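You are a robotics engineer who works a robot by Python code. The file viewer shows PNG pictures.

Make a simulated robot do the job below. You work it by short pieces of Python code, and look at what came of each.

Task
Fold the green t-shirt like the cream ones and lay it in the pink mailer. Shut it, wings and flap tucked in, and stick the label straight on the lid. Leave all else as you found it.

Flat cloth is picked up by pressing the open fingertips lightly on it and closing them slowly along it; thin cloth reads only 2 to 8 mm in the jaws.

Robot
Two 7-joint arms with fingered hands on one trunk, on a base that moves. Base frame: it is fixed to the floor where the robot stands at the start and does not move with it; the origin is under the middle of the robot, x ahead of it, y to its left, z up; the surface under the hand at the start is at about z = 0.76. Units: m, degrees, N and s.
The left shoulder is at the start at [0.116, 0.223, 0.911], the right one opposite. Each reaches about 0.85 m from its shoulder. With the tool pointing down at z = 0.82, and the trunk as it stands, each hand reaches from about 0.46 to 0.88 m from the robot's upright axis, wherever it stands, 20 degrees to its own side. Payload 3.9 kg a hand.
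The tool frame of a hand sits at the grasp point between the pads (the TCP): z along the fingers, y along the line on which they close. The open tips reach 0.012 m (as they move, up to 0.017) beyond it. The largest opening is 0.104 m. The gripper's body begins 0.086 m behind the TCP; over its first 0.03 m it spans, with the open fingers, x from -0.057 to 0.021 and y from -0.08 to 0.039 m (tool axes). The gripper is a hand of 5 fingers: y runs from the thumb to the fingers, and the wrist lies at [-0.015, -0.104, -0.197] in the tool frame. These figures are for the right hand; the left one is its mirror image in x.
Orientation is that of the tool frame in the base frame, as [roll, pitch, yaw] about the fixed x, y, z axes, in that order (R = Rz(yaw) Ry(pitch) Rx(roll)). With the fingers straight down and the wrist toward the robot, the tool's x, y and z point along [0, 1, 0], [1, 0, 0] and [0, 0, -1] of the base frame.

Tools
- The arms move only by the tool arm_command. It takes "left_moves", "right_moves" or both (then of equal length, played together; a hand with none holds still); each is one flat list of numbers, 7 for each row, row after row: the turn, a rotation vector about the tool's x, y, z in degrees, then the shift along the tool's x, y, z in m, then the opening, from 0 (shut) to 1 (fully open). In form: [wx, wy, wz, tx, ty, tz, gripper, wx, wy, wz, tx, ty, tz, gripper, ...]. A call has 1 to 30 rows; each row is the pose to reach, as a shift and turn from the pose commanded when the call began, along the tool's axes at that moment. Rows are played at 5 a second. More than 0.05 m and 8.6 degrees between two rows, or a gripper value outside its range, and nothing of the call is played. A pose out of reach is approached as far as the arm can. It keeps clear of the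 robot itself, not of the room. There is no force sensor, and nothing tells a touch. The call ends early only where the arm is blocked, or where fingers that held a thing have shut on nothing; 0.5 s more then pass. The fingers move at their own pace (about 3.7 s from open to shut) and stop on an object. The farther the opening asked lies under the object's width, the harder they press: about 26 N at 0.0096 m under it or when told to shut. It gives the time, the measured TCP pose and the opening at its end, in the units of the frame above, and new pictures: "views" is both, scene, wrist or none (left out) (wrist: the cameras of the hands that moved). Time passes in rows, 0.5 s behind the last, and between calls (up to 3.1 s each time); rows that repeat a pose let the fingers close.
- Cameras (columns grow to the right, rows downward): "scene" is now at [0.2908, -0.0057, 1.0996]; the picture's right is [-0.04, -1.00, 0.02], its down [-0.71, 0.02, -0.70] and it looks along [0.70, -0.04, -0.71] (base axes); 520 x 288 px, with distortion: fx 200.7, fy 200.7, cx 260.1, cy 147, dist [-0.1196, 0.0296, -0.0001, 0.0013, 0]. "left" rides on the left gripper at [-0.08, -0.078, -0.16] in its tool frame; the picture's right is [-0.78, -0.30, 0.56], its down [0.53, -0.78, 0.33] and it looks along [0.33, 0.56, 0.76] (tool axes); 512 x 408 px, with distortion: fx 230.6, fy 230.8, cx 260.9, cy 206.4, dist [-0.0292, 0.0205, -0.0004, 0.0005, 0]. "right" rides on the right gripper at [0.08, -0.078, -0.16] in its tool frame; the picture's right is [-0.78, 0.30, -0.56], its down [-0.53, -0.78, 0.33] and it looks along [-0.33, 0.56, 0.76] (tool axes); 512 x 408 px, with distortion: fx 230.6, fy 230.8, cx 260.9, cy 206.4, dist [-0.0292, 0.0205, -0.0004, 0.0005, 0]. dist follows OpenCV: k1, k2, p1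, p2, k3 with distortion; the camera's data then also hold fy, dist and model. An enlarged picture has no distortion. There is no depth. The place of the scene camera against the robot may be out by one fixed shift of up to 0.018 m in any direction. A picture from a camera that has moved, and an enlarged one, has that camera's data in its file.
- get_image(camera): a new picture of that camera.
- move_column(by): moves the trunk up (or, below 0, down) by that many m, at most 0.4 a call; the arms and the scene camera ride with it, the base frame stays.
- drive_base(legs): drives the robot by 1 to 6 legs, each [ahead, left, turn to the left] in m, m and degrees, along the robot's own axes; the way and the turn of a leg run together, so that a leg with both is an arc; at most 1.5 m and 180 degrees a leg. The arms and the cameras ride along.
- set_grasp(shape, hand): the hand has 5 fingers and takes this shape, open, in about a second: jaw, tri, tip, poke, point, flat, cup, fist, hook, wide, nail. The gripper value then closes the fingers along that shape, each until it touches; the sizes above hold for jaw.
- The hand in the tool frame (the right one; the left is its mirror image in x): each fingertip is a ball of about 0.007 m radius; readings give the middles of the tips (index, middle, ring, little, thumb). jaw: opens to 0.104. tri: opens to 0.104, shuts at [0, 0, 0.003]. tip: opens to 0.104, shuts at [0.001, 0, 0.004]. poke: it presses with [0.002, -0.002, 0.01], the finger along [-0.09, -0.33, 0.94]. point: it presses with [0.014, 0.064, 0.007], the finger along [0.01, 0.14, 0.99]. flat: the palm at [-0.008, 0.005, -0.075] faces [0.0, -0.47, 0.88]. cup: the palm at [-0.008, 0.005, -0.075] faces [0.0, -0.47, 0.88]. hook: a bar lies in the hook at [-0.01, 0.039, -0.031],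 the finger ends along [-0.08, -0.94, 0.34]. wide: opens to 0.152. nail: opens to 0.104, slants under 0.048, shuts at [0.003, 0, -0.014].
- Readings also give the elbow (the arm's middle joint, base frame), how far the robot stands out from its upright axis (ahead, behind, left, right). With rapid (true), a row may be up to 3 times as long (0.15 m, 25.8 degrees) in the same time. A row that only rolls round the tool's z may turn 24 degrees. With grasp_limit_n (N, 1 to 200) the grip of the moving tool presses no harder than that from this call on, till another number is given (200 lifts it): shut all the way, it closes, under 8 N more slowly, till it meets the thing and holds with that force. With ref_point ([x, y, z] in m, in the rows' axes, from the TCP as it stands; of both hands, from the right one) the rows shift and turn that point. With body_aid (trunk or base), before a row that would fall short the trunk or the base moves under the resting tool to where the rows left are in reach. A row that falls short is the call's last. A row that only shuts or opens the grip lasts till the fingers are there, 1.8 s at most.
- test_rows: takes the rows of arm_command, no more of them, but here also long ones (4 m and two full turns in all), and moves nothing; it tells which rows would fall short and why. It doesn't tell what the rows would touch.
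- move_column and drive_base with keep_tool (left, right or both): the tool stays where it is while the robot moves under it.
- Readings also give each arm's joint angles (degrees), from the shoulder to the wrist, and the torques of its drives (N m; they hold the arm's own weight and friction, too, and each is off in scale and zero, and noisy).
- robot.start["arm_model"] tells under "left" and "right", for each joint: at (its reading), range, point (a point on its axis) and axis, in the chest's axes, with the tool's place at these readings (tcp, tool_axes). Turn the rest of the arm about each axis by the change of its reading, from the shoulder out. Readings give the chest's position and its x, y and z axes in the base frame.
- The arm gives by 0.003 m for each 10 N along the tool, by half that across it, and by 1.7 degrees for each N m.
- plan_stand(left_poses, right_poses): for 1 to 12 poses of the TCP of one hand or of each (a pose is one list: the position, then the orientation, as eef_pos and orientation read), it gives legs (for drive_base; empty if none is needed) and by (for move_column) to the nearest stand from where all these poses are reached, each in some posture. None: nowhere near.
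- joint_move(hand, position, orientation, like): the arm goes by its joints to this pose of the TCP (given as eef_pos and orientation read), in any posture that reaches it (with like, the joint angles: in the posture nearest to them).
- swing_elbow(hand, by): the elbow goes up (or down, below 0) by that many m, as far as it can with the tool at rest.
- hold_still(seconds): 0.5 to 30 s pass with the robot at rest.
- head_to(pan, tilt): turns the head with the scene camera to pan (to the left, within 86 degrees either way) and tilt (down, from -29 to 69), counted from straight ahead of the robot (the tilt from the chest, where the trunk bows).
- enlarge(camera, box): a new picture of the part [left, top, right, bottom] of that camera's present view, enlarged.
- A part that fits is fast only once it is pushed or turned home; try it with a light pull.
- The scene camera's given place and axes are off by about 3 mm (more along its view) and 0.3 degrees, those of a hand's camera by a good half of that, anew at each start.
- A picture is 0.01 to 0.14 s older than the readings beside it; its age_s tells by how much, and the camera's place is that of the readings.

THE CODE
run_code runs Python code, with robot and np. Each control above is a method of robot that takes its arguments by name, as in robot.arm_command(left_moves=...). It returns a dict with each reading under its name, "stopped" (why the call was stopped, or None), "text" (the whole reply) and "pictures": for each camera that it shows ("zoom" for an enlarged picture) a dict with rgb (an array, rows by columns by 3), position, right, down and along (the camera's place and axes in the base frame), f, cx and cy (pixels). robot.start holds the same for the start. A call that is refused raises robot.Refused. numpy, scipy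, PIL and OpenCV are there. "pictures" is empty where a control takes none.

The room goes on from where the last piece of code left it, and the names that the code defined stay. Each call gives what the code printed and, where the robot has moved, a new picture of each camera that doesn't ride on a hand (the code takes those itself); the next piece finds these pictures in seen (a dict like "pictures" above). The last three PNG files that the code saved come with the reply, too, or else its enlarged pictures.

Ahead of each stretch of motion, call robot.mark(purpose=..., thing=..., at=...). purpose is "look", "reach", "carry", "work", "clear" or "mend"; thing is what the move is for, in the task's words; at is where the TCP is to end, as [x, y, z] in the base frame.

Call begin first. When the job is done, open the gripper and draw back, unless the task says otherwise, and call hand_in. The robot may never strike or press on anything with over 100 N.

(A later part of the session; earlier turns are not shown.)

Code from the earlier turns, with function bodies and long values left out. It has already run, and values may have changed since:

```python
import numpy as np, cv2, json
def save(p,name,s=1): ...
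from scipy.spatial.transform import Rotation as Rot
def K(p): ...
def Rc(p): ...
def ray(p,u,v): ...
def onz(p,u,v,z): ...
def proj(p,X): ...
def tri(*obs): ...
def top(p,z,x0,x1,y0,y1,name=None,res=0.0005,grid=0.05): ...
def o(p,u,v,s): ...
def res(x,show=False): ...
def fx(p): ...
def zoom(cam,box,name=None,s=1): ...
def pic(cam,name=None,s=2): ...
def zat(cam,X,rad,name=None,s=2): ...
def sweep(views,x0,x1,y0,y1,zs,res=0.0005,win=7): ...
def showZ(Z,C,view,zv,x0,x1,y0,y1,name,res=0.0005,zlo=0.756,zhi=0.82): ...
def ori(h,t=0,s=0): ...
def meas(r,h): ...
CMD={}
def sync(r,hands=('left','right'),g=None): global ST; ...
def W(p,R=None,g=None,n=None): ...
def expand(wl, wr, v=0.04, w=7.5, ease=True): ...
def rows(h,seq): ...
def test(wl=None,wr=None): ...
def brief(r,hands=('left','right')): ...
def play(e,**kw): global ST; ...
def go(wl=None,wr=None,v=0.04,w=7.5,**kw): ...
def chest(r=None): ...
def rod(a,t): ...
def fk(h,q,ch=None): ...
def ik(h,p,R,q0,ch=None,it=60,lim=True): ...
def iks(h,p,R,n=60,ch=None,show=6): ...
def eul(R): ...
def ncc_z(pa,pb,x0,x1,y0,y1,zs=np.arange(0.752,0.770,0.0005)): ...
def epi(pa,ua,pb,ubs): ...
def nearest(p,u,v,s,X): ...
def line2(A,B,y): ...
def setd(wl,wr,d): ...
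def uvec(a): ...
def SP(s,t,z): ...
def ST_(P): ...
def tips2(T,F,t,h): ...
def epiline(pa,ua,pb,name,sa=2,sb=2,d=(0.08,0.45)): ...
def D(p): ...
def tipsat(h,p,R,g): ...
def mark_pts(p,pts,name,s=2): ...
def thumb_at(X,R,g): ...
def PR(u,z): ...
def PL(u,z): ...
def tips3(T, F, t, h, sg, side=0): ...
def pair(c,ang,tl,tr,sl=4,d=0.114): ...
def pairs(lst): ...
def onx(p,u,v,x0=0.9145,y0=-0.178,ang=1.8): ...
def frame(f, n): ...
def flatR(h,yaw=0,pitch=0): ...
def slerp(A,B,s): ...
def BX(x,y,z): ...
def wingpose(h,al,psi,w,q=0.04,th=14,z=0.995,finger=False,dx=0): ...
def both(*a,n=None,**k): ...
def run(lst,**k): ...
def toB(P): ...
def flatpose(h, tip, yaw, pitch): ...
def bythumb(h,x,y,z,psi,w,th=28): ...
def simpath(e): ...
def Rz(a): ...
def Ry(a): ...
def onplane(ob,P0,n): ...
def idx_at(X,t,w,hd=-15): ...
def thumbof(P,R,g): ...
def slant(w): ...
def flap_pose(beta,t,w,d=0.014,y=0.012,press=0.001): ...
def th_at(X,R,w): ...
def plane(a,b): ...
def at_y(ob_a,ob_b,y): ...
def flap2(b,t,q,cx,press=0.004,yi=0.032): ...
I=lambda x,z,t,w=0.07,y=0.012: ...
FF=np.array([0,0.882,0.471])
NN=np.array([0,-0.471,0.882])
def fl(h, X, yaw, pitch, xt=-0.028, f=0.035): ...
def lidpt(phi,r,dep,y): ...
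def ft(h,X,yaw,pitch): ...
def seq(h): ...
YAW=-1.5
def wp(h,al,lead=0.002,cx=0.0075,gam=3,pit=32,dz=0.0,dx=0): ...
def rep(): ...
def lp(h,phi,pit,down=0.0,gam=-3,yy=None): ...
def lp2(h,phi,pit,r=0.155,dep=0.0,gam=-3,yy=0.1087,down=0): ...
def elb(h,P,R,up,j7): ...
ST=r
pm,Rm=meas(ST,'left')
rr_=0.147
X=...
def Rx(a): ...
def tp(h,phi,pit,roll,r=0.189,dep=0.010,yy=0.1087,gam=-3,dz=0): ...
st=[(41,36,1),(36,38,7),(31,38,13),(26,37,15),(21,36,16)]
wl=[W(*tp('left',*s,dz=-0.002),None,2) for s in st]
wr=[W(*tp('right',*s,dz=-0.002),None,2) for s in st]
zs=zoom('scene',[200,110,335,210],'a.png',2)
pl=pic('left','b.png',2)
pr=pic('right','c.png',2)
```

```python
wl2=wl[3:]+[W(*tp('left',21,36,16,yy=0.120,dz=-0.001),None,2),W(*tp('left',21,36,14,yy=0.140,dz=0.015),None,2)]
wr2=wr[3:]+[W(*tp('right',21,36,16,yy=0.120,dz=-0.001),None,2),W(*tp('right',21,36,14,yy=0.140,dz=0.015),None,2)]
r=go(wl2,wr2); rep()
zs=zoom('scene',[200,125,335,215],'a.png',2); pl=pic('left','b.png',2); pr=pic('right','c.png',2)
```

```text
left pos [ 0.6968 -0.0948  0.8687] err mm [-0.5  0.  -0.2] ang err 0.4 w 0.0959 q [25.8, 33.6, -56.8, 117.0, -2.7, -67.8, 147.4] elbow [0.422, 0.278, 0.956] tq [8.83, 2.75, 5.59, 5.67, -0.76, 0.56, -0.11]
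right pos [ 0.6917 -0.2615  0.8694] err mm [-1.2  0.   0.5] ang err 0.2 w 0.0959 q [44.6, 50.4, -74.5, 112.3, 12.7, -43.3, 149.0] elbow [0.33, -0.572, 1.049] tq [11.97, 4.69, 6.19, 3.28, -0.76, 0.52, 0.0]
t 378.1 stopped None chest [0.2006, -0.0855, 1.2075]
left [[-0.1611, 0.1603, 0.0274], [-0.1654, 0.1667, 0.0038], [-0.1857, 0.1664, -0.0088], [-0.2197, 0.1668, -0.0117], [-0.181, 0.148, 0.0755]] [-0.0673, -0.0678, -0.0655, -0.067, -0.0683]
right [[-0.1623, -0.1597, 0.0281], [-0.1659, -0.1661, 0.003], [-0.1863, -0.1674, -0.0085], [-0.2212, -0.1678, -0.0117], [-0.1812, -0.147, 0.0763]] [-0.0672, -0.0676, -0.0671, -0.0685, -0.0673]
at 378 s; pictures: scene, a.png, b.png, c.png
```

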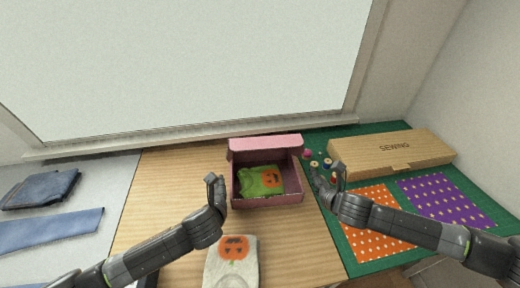

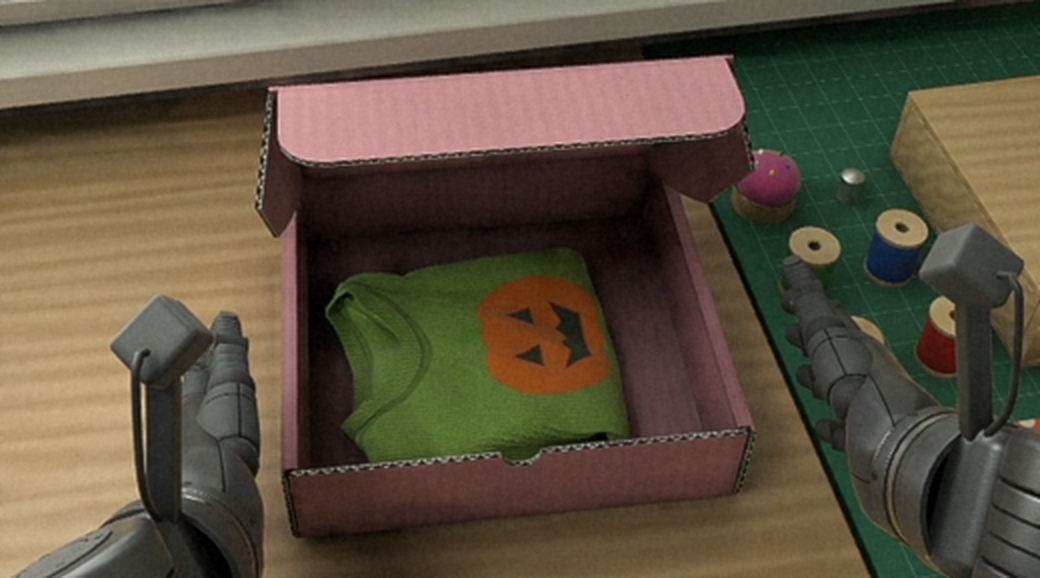

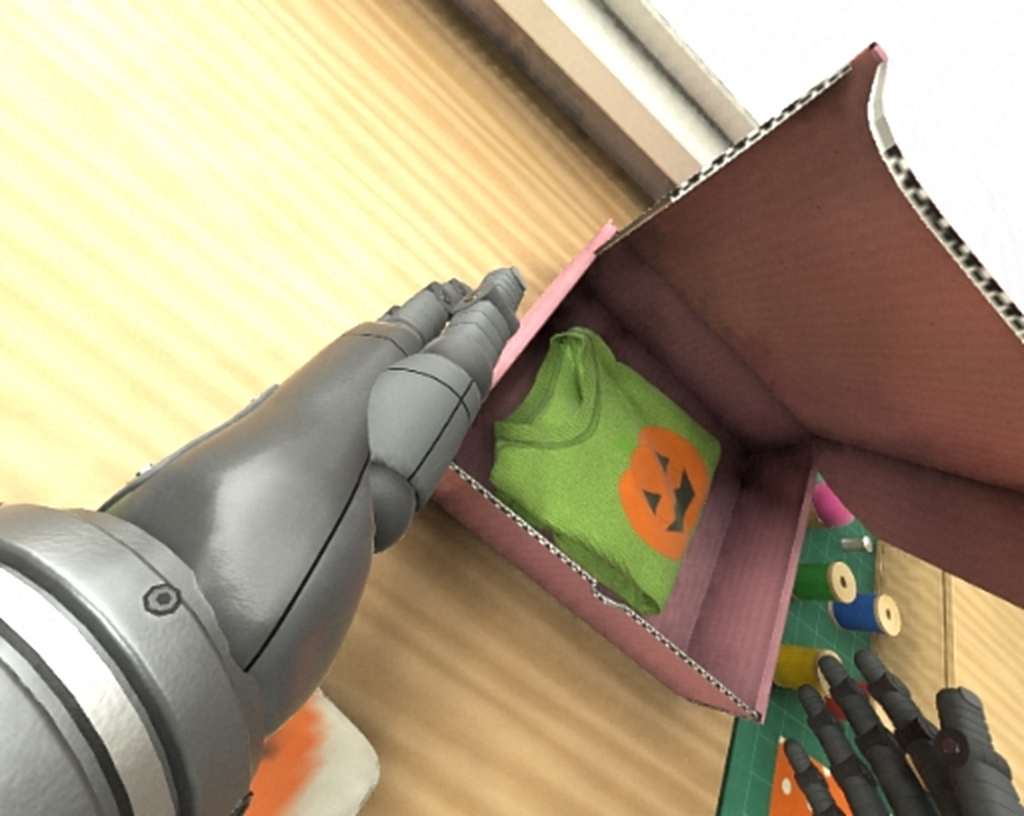

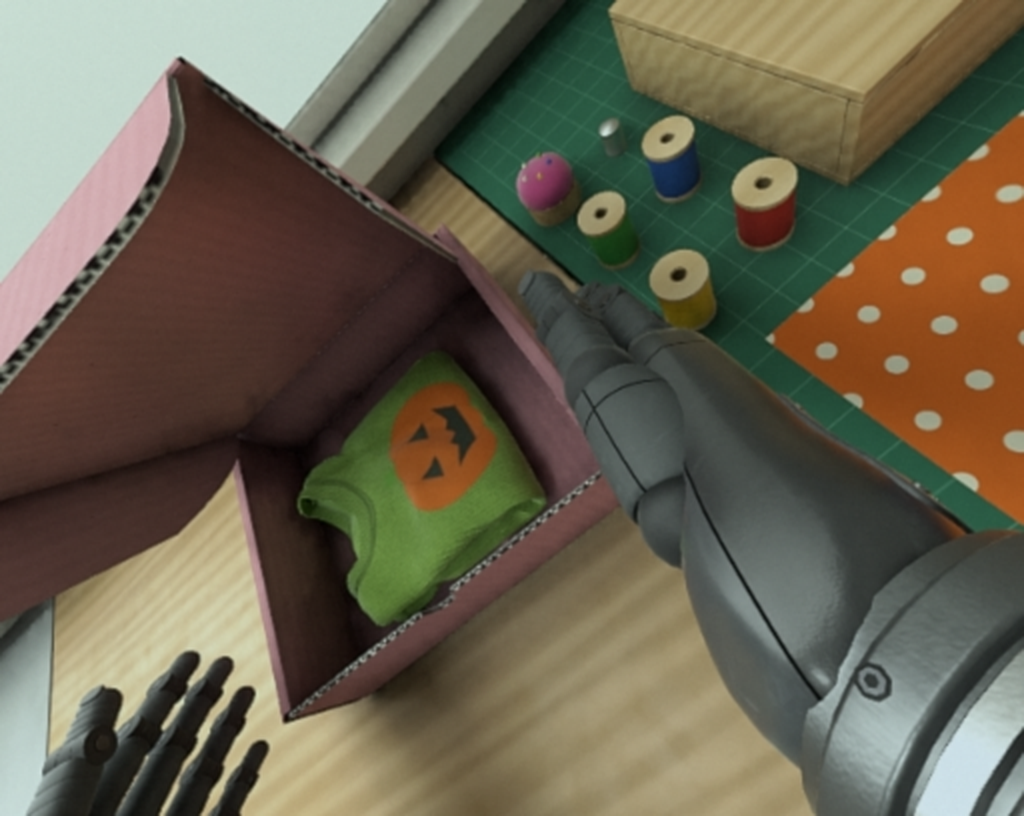

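```python
za=zoom('right',[65,195,165,275],'a.png',2); zb=zoom('left',[375,200,475,280],'b.png',2); zc=zoom('right',[170,80,260,152],'c.png',2)
for k,v in {'TL':(o(zs,270,88,2),o(pl,877,45,2)),'TR':(o(zs,733,56,2),o(pr,178,60,2)),'kL':(o(zs,276,236,2),o(pr,178,536,2)),'wL':(o(zs,256,208,2),o(pl,672,196,2)),'kR':(o(zs,708,203,2),o(pl,895,549,2)),'FL':(o(zs,282,473,2),o(pr,285,722,2)),'FR':(o(zs,755,427,2),o(pl,765,723,2))}.items():
    X,e_=tri(*v); b=toB(X); print(k,X.round(4),b,e_,np.degrees(np.arctan2(b[2],-b[0])).round(1))
```

```text
TL [ 0.8082 -0.0678  1.0041] [-0.1128  0.1133  0.1781] [0.0019, 0.0019] 57.7
TR [ 0.7946 -0.2972  1.0055] [-0.1204 -0.1164  0.1795] [0.0022, 0.0022] 56.1
kL [ 0.825  -0.059   0.8751] [-0.0962  0.1225  0.0491] [0.0032, 0.0032] 27.0
wL [ 0.7806 -0.0547  0.95  ] [-0.1407  0.1256  0.124 ] [0.0013, 0.0013] 41.4
kR [ 0.8111 -0.3068  0.884 ] [-0.1037 -0.1256  0.058 ] [0.0, 0.0] 29.2
FL [ 0.7002 -0.0544  0.8292] [-0.2211  0.1239  0.0032] [0.0029, 0.0029] 0.8
FR [ 0.6973 -0.3082  0.8232] [-0.2174 -0.1299 -0.0028] [0.0016, 0.0016] -0.7
at 378 s; pictures: a.png, b.png, c.png
```

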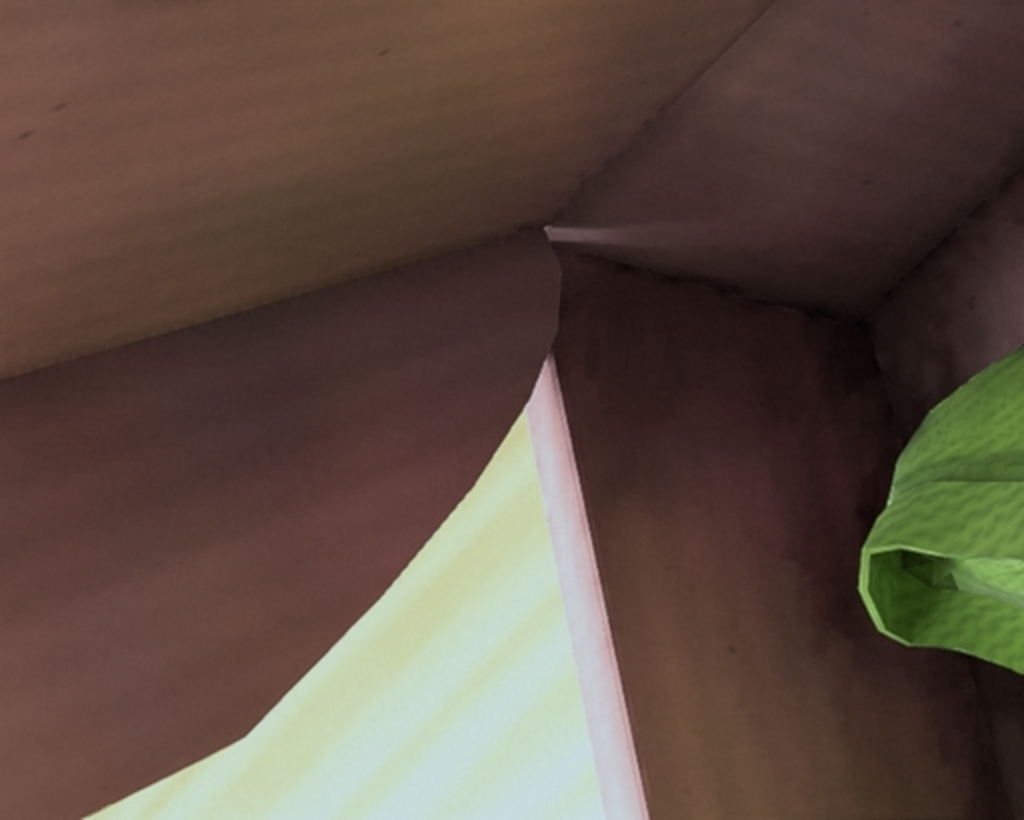

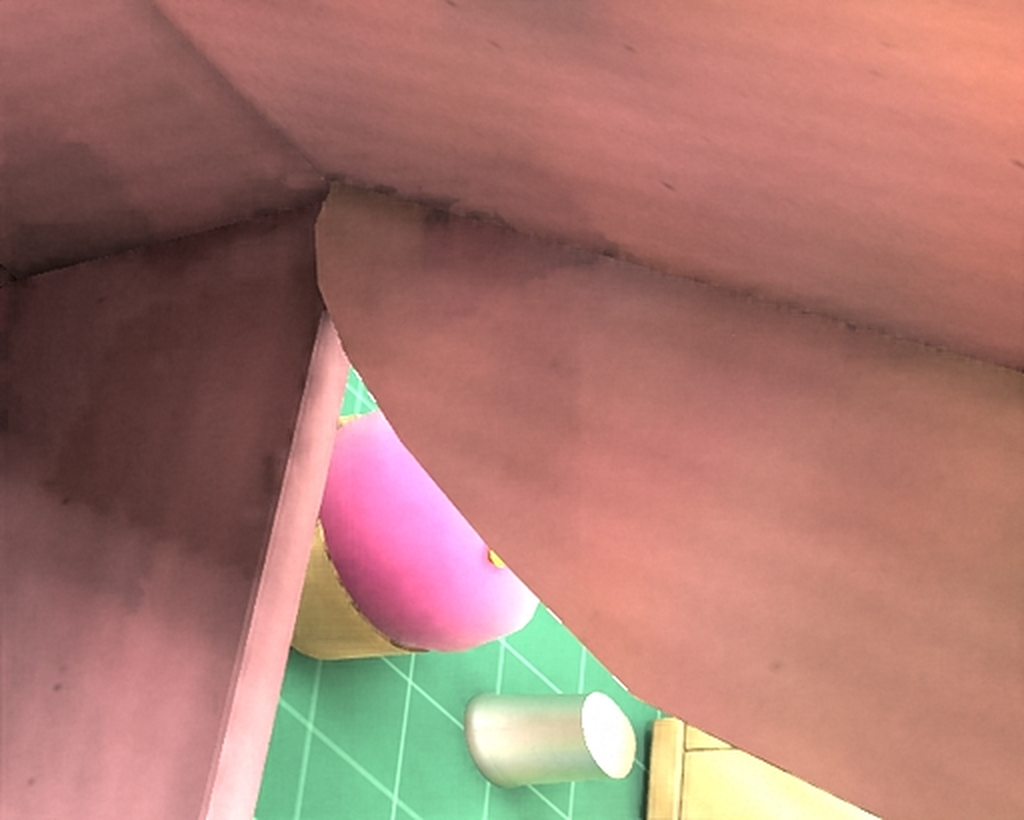

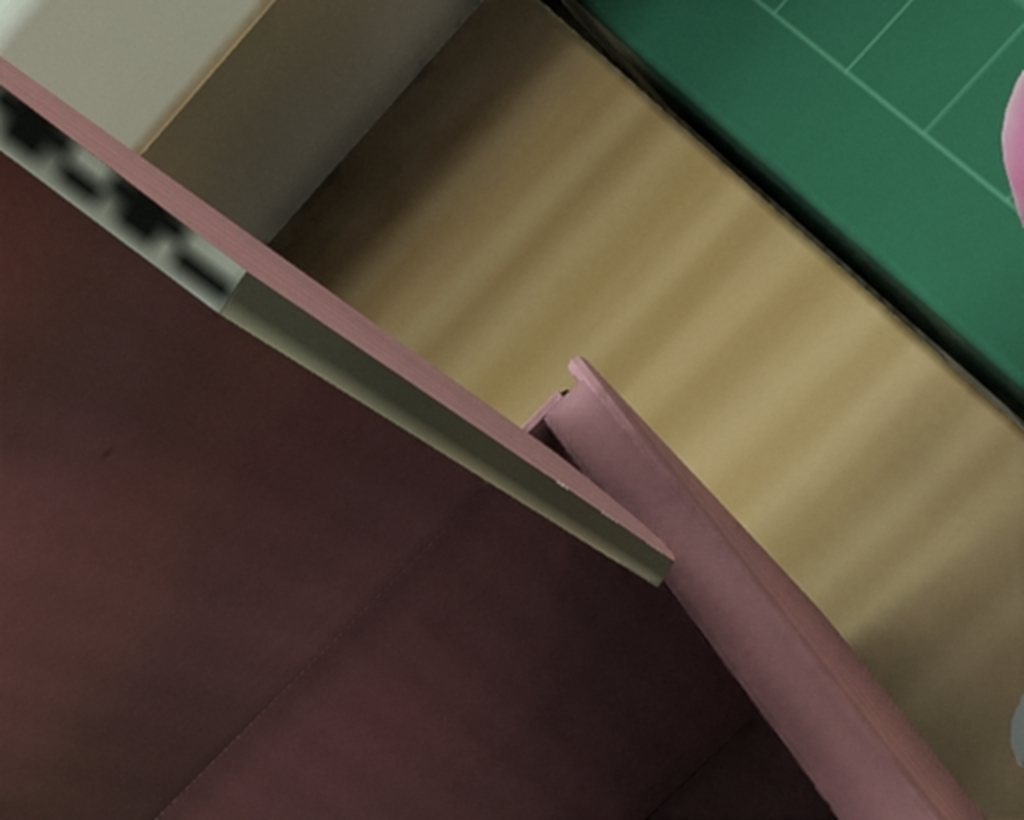

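```python
z1=zoom('scene',[215,180,320,220],'a.png',2)
E=toB(at_y((o(zs,330,164,2),o(zs,700,136,2)),(o(pl,905,175,2),o(pl,1015,325,2)),0.06)); print('flap edge',E)
def ftip(h,X,R):
    sx=1 if h=='right' else -1
    return np.array(X)-R@(np.array([-0.0106*sx,0,0])+0.085*FF-0.067*NN),R   # X = centre of the middle fingertip
def RL_(pit=57,gam=55,phi=50):
    f=uvec(YAW-gam)*np.cos(np.radians(pit))-np.array([0,0,np.sin(np.radians(pit))]); a=np.radians(phi)
    return frame(f,-uvec(YAW)*np.sin(a)-np.array([0,0,np.cos(a)]))
def RR_(pit=32,gam=20):
    f=uvec(YAW+gam)*np.cos(np.radians(pit))-np.array([0,0,np.sin(np.radians(pit))]); return frame(f,[0,0,-1])
def lidL(phi,off=0.0085,r=0.15,y=0.015,**k): return ftip('left',lidpt(phi,r,-off,y),RL_(**k))
R0=CMD['left'][1]; R1=RL_()
wl=[W(*ftip('left',BX(-0.13,0.18,0.826+0.08),slerp(R0,R1,0.4))),W(*ftip('left',BX(-0.06,0.165,0.826+0.155),slerp(R0,R1,0.8))),W(*lidL(57,0.035,y=0.07)),W(*lidL(57,0.012),None,2)]
R0=CMD['right'][1]; R2=RR_()
wr=[W(*ftip('right',BX(-0.215,-0.175,0.826+0.05),slerp(R0,R2,0.35))),W(*ftip('right',BX(-0.275,-0.14,0.826+0.085),slerp(R0,R2,0.7))),W(*ftip('right',BX(-0.285,-0.06,0.826+0.095),R2)),W(*ftip('right',BX(-0.275,-0.02,0.826+0.095),R2))]
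e=expand(wl,wr,w=8.4); print(len(e['left']))
for h in e:
    for p,R_,g_ in e[h][1::3]: print(h,np.round([toB(p+R_@np.array(t)) for t in ST[h+'_fingertips']],3)[[0,1,3,4]].tolist())
simpath(expand(wl+[W(*lidL(35,pit=52,phi=40)),W(*lidL(14,pit=48,phi=30))],wr+[W(None),W(*ftip('right',BX(-0.219,0,0.826+0.02),R2))],w=8.4))
```

```text
flap edge [-0.1734  0.06    0.1804]
16
left [[-0.145, 0.166, 0.059], [-0.148, 0.175, 0.036], [-0.201, 0.19, 0.023], [-0.166, 0.155, 0.107]]
left [[-0.13, 0.168, 0.102], [-0.13, 0.181, 0.081], [-0.174, 0.215, 0.074], [-0.152, 0.158, 0.15]]
left [[-0.087, 0.157, 0.147], [-0.084, 0.172, 0.127], [-0.112, 0.22, 0.129], [-0.11, 0.149, 0.195]]
left [[-0.065, 0.126, 0.172], [-0.057, 0.141, 0.154], [-0.068, 0.196, 0.162], [-0.087, 0.12, 0.22]]
left [[-0.062, 0.055, 0.163], [-0.052, 0.07, 0.146], [-0.05, 0.125, 0.159], [-0.084, 0.05, 0.211]]
right [[-0.182, -0.163, 0.046], [-0.184, -0.173, 0.022], [-0.238, -0.186, 0.008], [-0.204, -0.146, 0.092]]
right [[-0.218, -0.16, 0.07], [-0.216, -0.176, 0.05], [-0.264, -0.205, 0.04], [-0.245, -0.14, 0.111]]
right [[-0.256, -0.138, 0.09], [-0.249, -0.157, 0.073], [-0.288, -0.199, 0.07], [-0.29, -0.116, 0.124]]
right [[-0.288, -0.101, 0.101], [-0.276, -0.121, 0.089], [-0.303, -0.171, 0.097], [-0.328, -0.082, 0.13]]
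right [[-0.302, -0.043, 0.102], [-0.285, -0.061, 0.096], [-0.298, -0.113, 0.116], [-0.348, -0.028, 0.126]]
Traceback (most recent call last):
  File "code209", line 19, in <module>
    simpath(expand(wl+[W(*lidL(35,pit=52,phi=40)),W(*lidL(14,pit=48,phi=30))],wr+[W(None),W(*ftip('right',BX(-0.219,0,0.826+0.02),R2))],w=8.4))
                          ~~~~^^^^^^^^^^^^^^^^^^
TypeError: lidL() got multiple values for argument 'phi'
at 378 s; pictures: a.png
```

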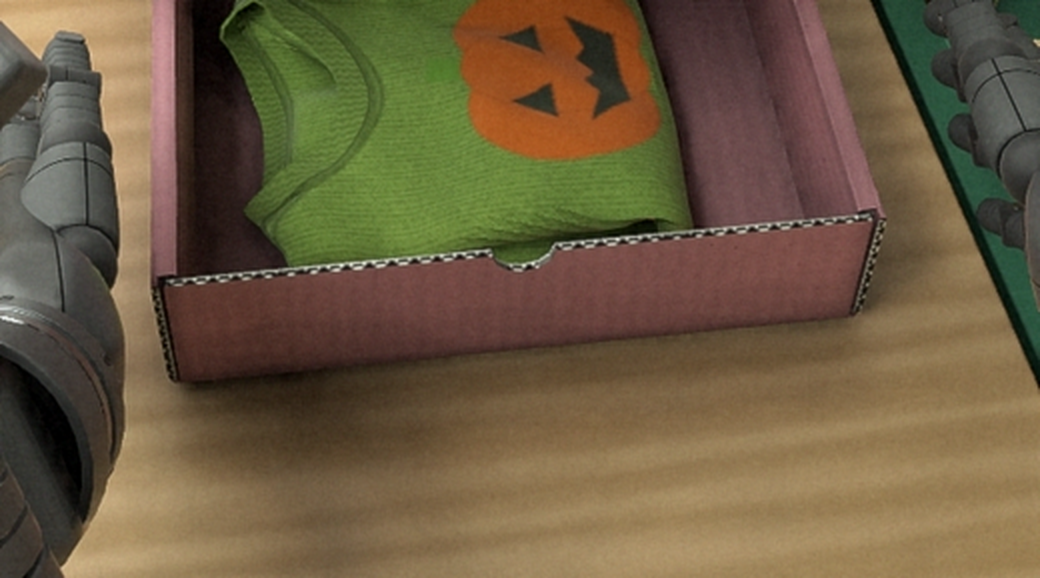

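```python
def lidL(a,off=0.0085,r=0.15,y=0.015,**k): return ftip('left',lidpt(a,r,-off,y),RL_(**k))
fullL=wl+[W(*lidL(35,pit=52,phi=40)),W(*lidL(14,pit=48,phi=30)),W(*lidL(0,pit=48,phi=30))]; fullR=wr+[W(None),W(*ftip('right',BX(-0.219,0,0.826+0.02),R2)),W(None)]
simpath(expand(fullL,fullR,w=8.4)); test(fullL,fullR)
FL=onz(*o(z1,166,282,2),0.8265); FR=onz(*o(z1,872,215,2),0.8265); print(toB(FL),toB(FR))
```

```text
left [ 30.  39. -57. 119.   8. -64. 140.] [0.434 0.302 0.98 ] 0.0
left [ 51.  54. -61. 116.  55. -56.  99.] [0.469 0.359 1.081] 0.0
left [ 71.  45. -63.  87.  89. -76.  50.] [0.533 0.312 1.133] 0.0
left [ 81.  25. -67.  60.  92. -90.  26.] [0.586 0.207 1.164] 0.0
left [ 78.  20. -70.  67.  89. -85.  29.] [0.588 0.18  1.142] 0.0001
left [ 68.  29. -74.  86.  79. -73.  27.] [0.562 0.23  1.095] 0.0
left [ 65.  28. -75.  85.  77. -69.  27.] [0.555 0.23  1.079] 0.0
right [ 47.  53. -77. 114.  15. -42. 143.] [ 0.324 -0.582  1.064] 0.0
right [ 58.  65. -88. 125.  25. -41. 117.] [ 0.297 -0.615  1.121] 0.0
right [ 67.  69. -95. 135.  33. -48.  91.] [ 0.284 -0.625  1.152] 0.0
right [ 76.  59. -98. 139.  38. -64.  71.] [ 0.343 -0.605  1.155] 0.0
right [ 77.  45. -98. 137.  39. -73.  72.] [ 0.409 -0.562  1.147] 0.0
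right [  71.   37. -101.  119.   33.  -63.   70.] [ 0.431 -0.529  1.109] 0.0
right [  71.   37. -101.  119.   33.  -63.   70.] [ 0.431 -0.529  1.109] 0.0
every row is in reach
left fingertips at the last pose, as now bent (base frame): [[0.752, -0.176, 0.85], [0.768, -0.165, 0.835], [0.777, -0.142, 0.834], [0.781, -0.111, 0.848], [0.721, -0.173, 0.893]]
right fingertips at the last pose, as now bent (base frame): [[0.682, -0.161, 0.853], [0.698, -0.179, 0.847], [0.698, -0.203, 0.852], [0.684, -0.231, 0.866], [0.637, -0.145, 0.877]]
[-0.2167  0.1203  0.0005] [-0.219  -0.1247  0.0005]
at 378 s; pictures: scene
```

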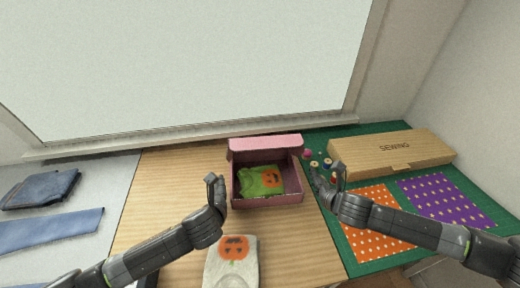

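```python
HB=np.array([0.922,-0.186,0.826]); YAW=-2.0
R2=RR_()
wl=wl[:3]+[W(*lidL(57,0.012),None,2)]
robot.mark(purpose='reach',thing='lid of the pink mailer',at=wl[-1][0].tolist())
r=go(wl,wr[:3]+[W(*ftip('right',BX(-0.28,-0.02,0.826+0.095),R2))],w=8.4)
wl=[W(*lidL(a,0.0085,r=0.151+0.00008*(57-a),pit=p_,phi=f_),None,2) for a,p_,f_ in [(50,56,47),(42,54,43),(33,52,39),(24,50,35)]]
wr=[W(None,None,None,2),W(None,None,None,2),W(*ftip('right',BX(-0.275,-0.005,0.826+0.092),R2),None,2),W(*ftip('right',BX(-0.262,0.0,0.826+0.087),R2),None,2)]
robot.mark(purpose='work',thing='lid of the pink mailer',at=wl[-1][0].tolist())
r=go(wl,wr); rep()
zs=zoom('scene',[200,125,335,215],'a.png',2); pl=pic('left','b.png',2); pr=pic('right','c.png',2)
```

```text
left pos [ 0.7632 -0.1281  1.0052] err mm [ 1.  -0.6 -0.7] ang err 0.3 w 0.0959 q [81.6, 14.0, -67.9, 53.8, 89.1, -90.0, 25.4] elbow [0.5959, 0.145, 1.162] tq [17.58, 0.24, 6.21, 2.99, 0.25, 0.37, 0.03]
right pos [ 0.536  -0.2201  0.9087] err mm [ 0.1 -0.7 -0.5] ang err 0.4 w 0.0959 q [76.1, 45.1, -97.1, 137.4, 38.2, -74.2, 72.8] elbow [0.41, -0.561, 1.142] tq [11.61, 1.84, 5.54, 1.87, -0.89, 0.44, 0.1]
t 382.4 stopped None chest [0.202, -0.0859, 1.208]
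left pos [ 0.6995 -0.1108  0.9286] err mm [1.8 0.1 0.6] ang err 0.7 w 0.0959 q [70.3, 27.0, -70.6, 83.3, 81.7, -77.6, 29.4] elbow [0.571, 0.22, 1.106] tq [13.63, 0.03, 5.93, 2.92, 0.31, -0.17, 0.05]
right pos [ 0.5542 -0.2008  0.9015] err mm [-0.4 -0.8  0.3] ang err 0.3 w 0.0959 q [76.4, 40.2, -97.6, 132.7, 38.5, -73.9, 73.4] elbow [0.431, -0.542, 1.138] tq [12.52, 1.5, 5.79, 2.08, -0.87, 0.34, 0.2]
t 384.5 stopped None chest [0.2018, -0.0854, 1.2071]
left [[-0.1486, 0.0039, 0.0884], [-0.1366, 0.0177, 0.0717], [-0.1291, 0.039, 0.0715], [-0.1261, 0.0704, 0.0853], [-0.1796, 0.0025, 0.1323]] [-0.0678, -0.0647, -0.0655, -0.0681, -0.068]
right [[-0.28, 0.0168, 0.094], [-0.2621, -0.0011, 0.0878], [-0.2628, -0.0241, 0.0926], [-0.275, -0.0532, 0.1077], [-0.3252, 0.0311, 0.1183]] [-0.0672, -0.0676, -0.0671, -0.0685, -0.0679]
at 385 s; pictures: scene, a.png, b.png, c.png
```

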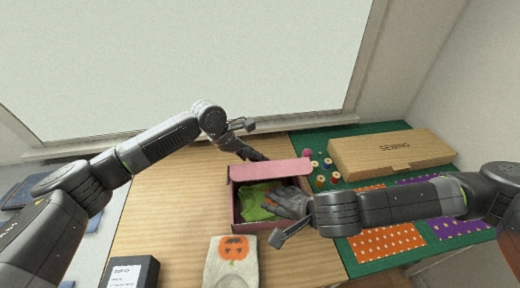

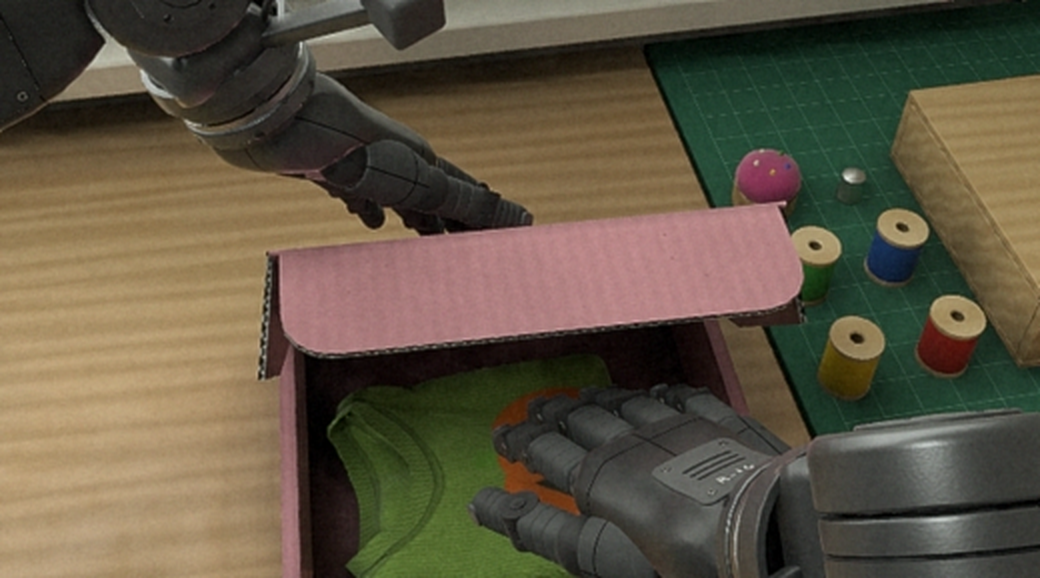

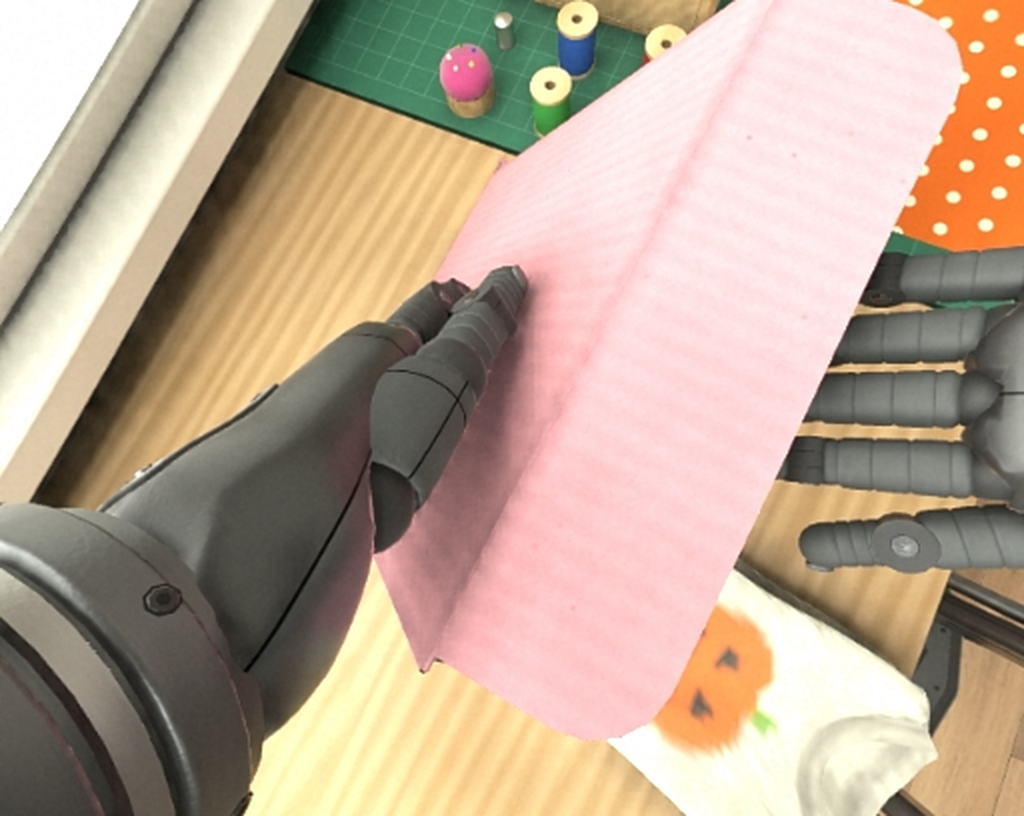

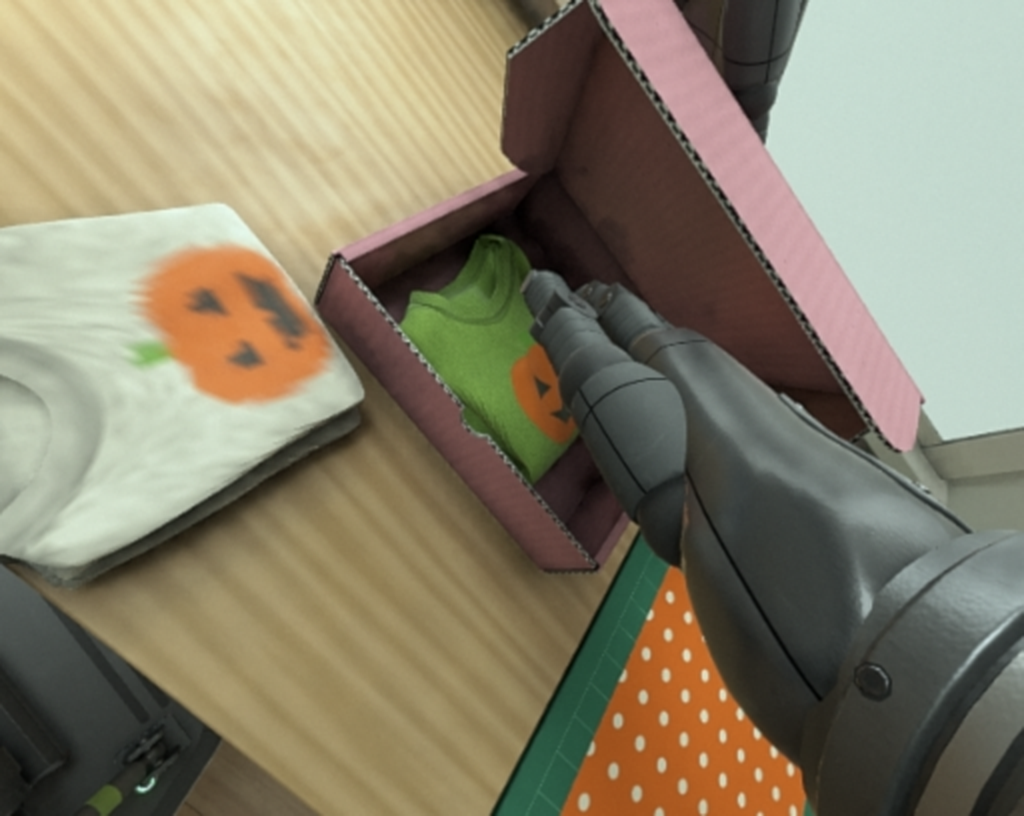

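```python
z1=zoom('scene',[205,195,335,267],'a.png',2); zr=zoom('right',[130,10,340,300],'b.png',2)
for k,v in {'TL':(o(zs,268,252,2),o(pl,423,671,2)),'TR':(o(zs,785,203,2),o(pr,923,401,2)),'wL':(o(zs,260,379,2),o(pr,509,53,2))}.items():
    X,e_=tri(*v); b=toB(X); print(k,X.round(4),b,e_)
print('FL',toB(onz(*o(pr,337,254,2),0.828)),'FR',toB(onz(*o(pr,596,571,2),0.828)),'BR',toB(onz(*o(pl,502,160,2),0.828)))
print('stack',[onz(*o(pr,u,v,2),0.80).round(3) for u,v in [(224,205),(364,398)]])
```

```text
TL [ 0.7005 -0.0655  1.0033] [-0.2256  0.1127  0.1773] [0.0002, 0.0002]
TR [ 0.7035 -0.2971  0.9951] [-0.2145 -0.1186  0.1691] [0.0007, 0.0007]
wL [ 0.6773 -0.0537  0.9446] [-0.2491  0.1236  0.1186] [0.0018, 0.0018]
FL [-0.3163  0.1226  0.002 ] FR [-0.315 -0.124  0.002] BR [-0.0871 -0.1207  0.002 ]
stack [array([0.591, 0.011, 0.8  ]), array([ 0.576, -0.123,  0.8  ])]
at 385 s; pictures: a.png, b.png
```

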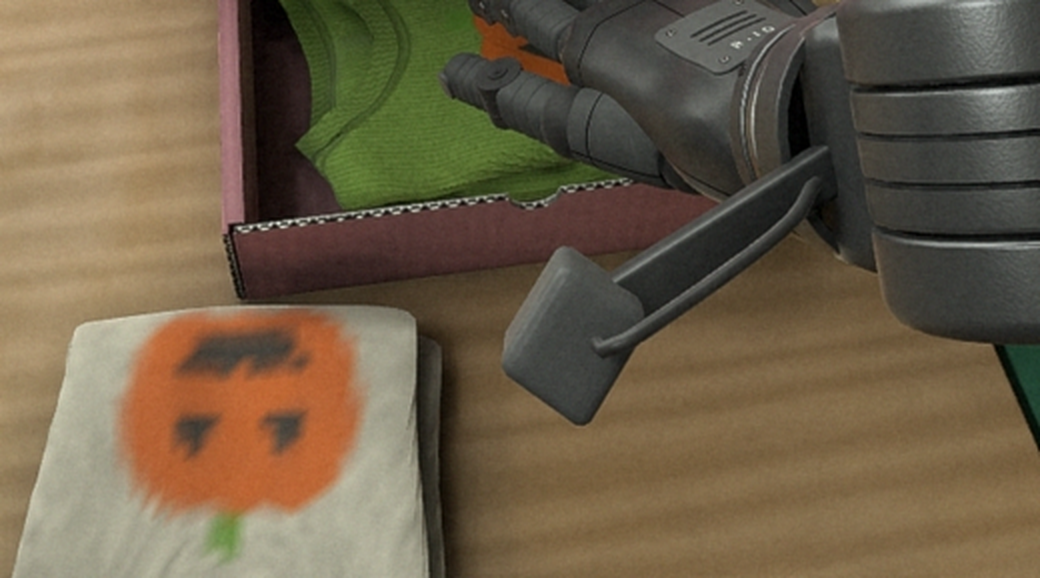

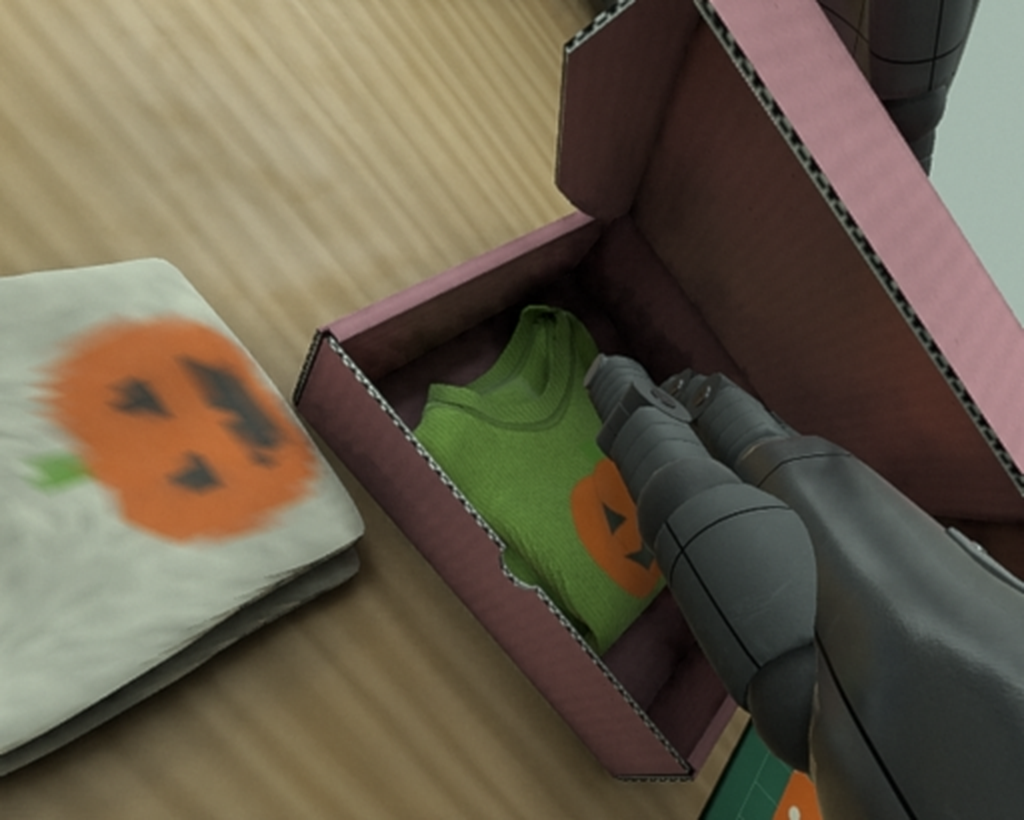

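```python
R3=RR_(32,28); S0_=-0.0925
def lidLs(a,s,off=0.007,r=0.085,y=0.017,**k): return ftip('left',lidpt(a,r,-off,y)+uvec(YAW)*s,RL_(**k))
print(lidLs(53.7,S0_,pit=50,phi=35)[0],CMD['left'][0])
def wallR(s,gap=0.0,z=-0.017): return ftip('right',BX(-0.2235-0.007+s-gap,0.004,0.826+z),R3)
wr=[W(*ftip('right',BX(-0.325,-0.004,0.826+0.045),R3)),W(*wallR(S0_,0.009,0.005)),W(*wallR(S0_,0.004),None,2)]
simpath(expand(None,wr)); 
robot.mark(purpose='mend',thing='pink mailer',at=wr[-1][0].tolist())
r=go(None,wr)
if not r['stopped']:
    st=[(53,-0.075,50,35),(47,-0.058,50,35),(41,-0.040,50,34)]
    r=go([W(*lidLs(a,s,pit=p_,phi=f_),None,2) for a,s,p_,f_ in st],[W(*wallR(s,-0.001),None,2) for a,s,p_,f_ in st]); rep()
zs=zoom('scene',[200,135,335,235],'a.png',2); pl=pic('left','b.png',2); pr=pic('right','c.png',2)
```

```text
[ 0.6975 -0.1089  0.9304] [ 0.6977 -0.1109  0.928 ]
right [  73.   44. -101.  136.   33.  -71.   72.] [ 0.412 -0.554  1.126] 0.0
right [  70.   47. -105.  139.   26.  -68.   70.] [ 0.392 -0.567  1.116] 0.0
right [  67.   46. -106.  137.   22.  -67.   71.] [ 0.392 -0.562  1.103] 0.0
right [  64.   45. -107.  135.   18.  -67.   72.] [ 0.391 -0.556  1.09 ] 0.0
right [  63.   44. -108.  133.   17.  -65.   72.] [ 0.39  -0.554  1.085] 0.0
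right [  62.   44. -108.  131.   16.  -64.   72.] [ 0.39  -0.553  1.08 ] 0.0
right [  62.   44. -108.  131.   16.  -64.   72.] [ 0.39  -0.553  1.08 ] 0.0
right pos [ 0.4933 -0.2087  0.7967] err mm [-0.7 -0.5 -0.5] ang err 0.2 w 0.0959 q [62.0, 43.9, -108.3, 131.1, 15.8, -63.9, 72.3] elbow [0.3901, -0.553, 1.081] tq [10.5, 2.59, 4.7, 4.19, -0.86, 0.28, 0.14]
t 386.5 stopped None chest [0.2015, -0.0854, 1.2076]
left pos [ 0.7391 -0.1098  0.9226] err mm [ 3.7 -0.2  4.1] ang err 1.7 w 0.0 q [71.3, 23.3, -69.8, 72.0, 82.3, -77.0, 22.0] elbow [0.577, 0.2, 1.108] tq [11.13, -1.46, 3.67, 3.83, 0.67, -1.01, -0.38]
right pos [ 0.5478 -0.2098  0.798 ] err mm [-3.7  0.4  0.8] ang err 0.7 w 0.0959 q [66.6, 41.7, -106.5, 122.8, 23.6, -57.4, 67.7] elbow [0.408, -0.546, 1.095] tq [15.79, 2.16, 7.81, -0.46, -1.88, 0.01, 0.25]
t 388.1 stopped None chest [0.2004, -0.0852, 1.2068]
left [[-0.1053, 0.0046, 0.0852], [-0.0918, 0.0179, 0.068], [-0.0889, 0.042, 0.0668], [-0.0864, 0.0735, 0.0805], [-0.1399, 0.007, 0.1286]] [-0.0716, -0.0694, -0.0655, -0.0681, -0.0684]
right [[-0.2935, 0.0194, -0.0085], [-0.2746, 0.0047, -0.0166], [-0.2736, -0.0178, -0.0112], [-0.2787, -0.0492, 0.005], [-0.3405, 0.027, 0.0154]] [-0.0672, -0.0653, -0.0649, -0.0685, -0.0679]
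at 389 s; pictures: scene, a.png, b.png, c.png
```

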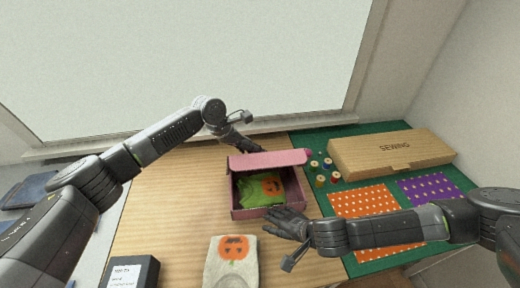

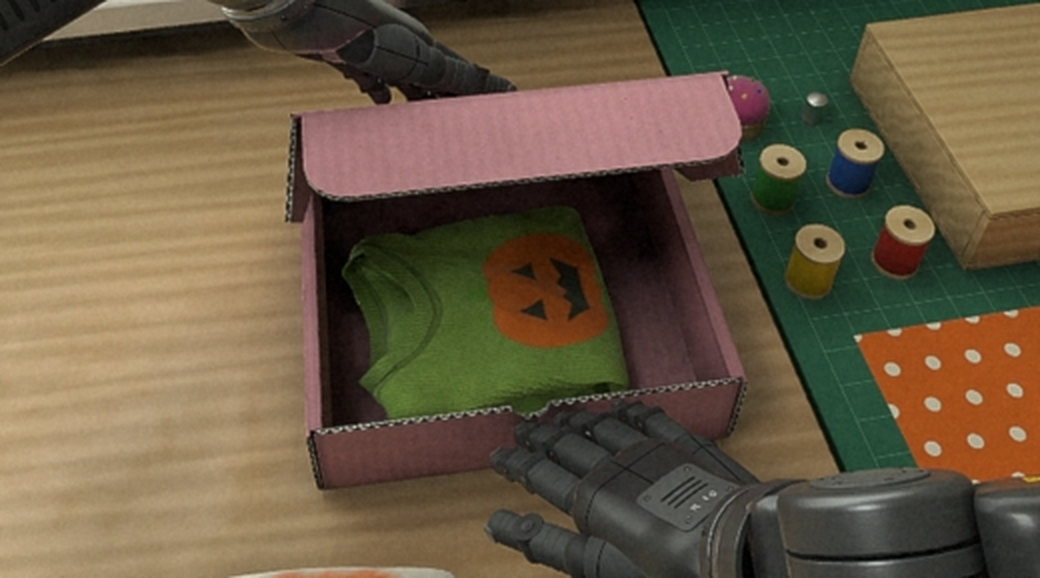

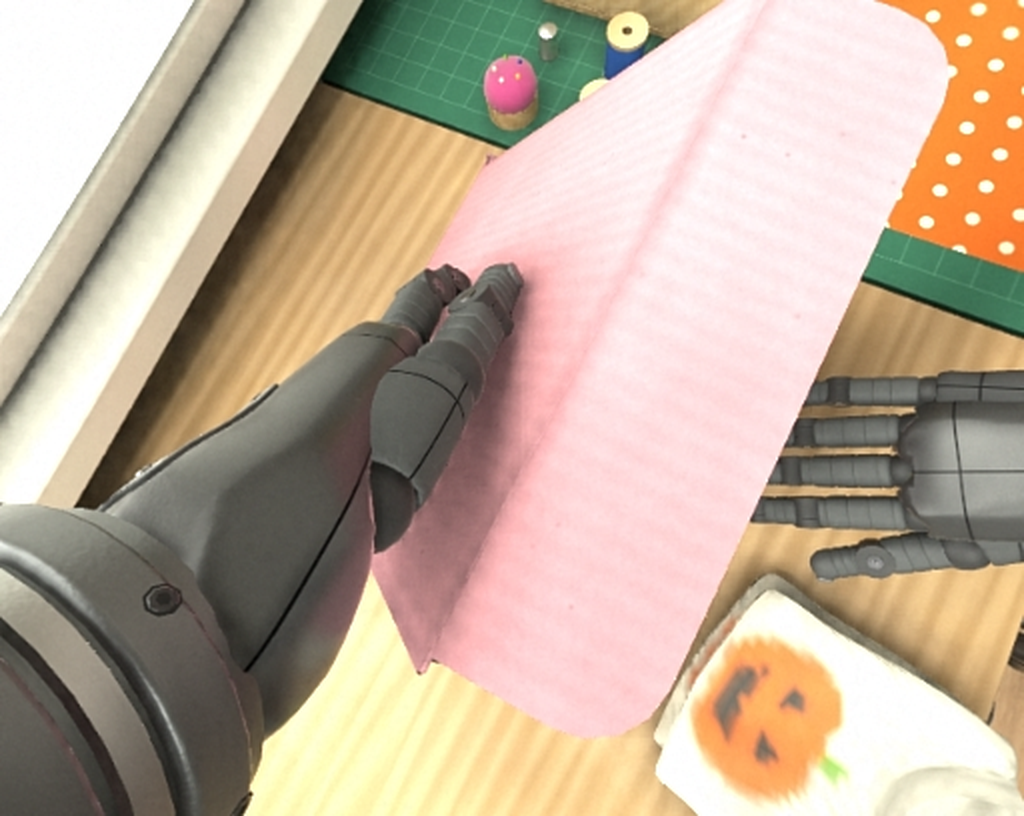

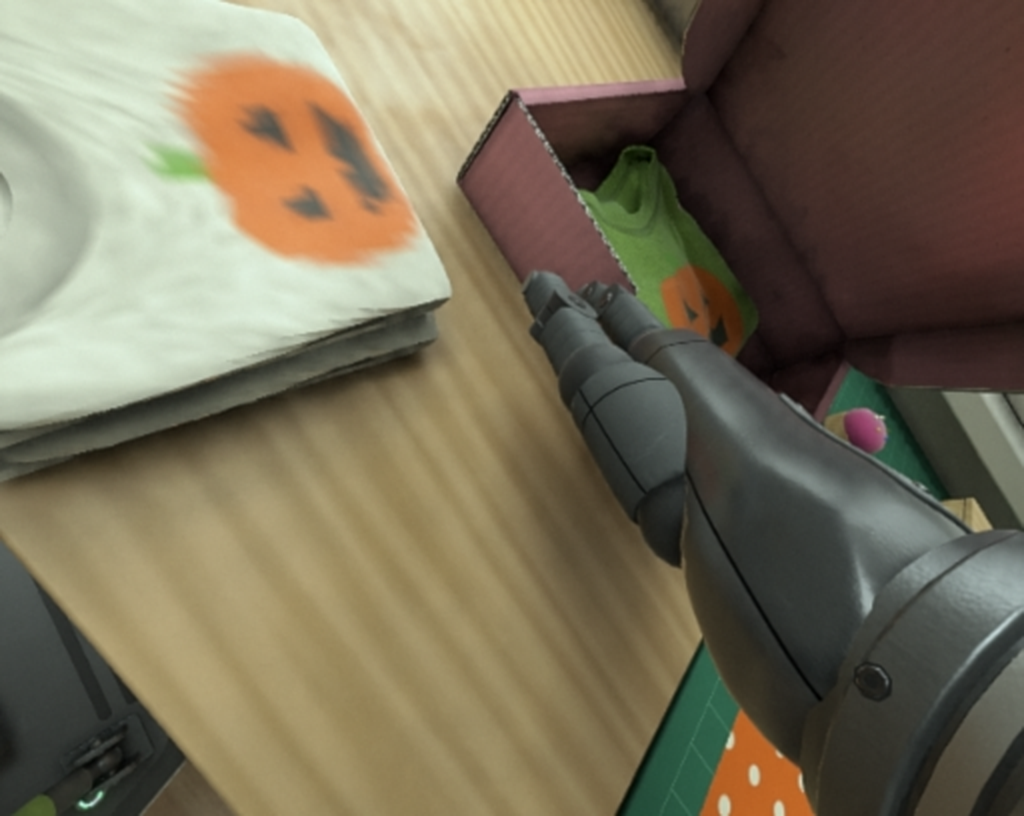

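```python
za=zoom('right',[315,10,395,74],'a.png',2); zb=zoom('right',[385,150,465,214],'b.png',2); zc=zoom('scene',[280,150,335,181],'c.png',2)
for k,v in {'TL':(o(zs,290,116,2),o(pl,420,672,2)),'FL':(o(zs,310,432,2),o(pr,512,90,2))}.items():
    X,e_=tri(*v); b=toB(X); print(k,X.round(4),b,e_)
print('FR',toB(onz(*o(zs,747,379,2),0.828)),'BR',toB(onz(*o(pl,488,156,2),0.828)))
```

```text
TL [ 0.7402 -0.0634  0.9974] [-0.186   0.1161  0.1714] [0.0004, 0.0004]
FL [ 0.6606 -0.0513  0.8247] [-0.2659  0.1255 -0.0013] [0.0021, 0.0021]
FR [-0.2601 -0.1283  0.002 ] BR [-0.0365 -0.1144  0.002 ]
at 389 s; pictures: a.png, b.png, c.png
```

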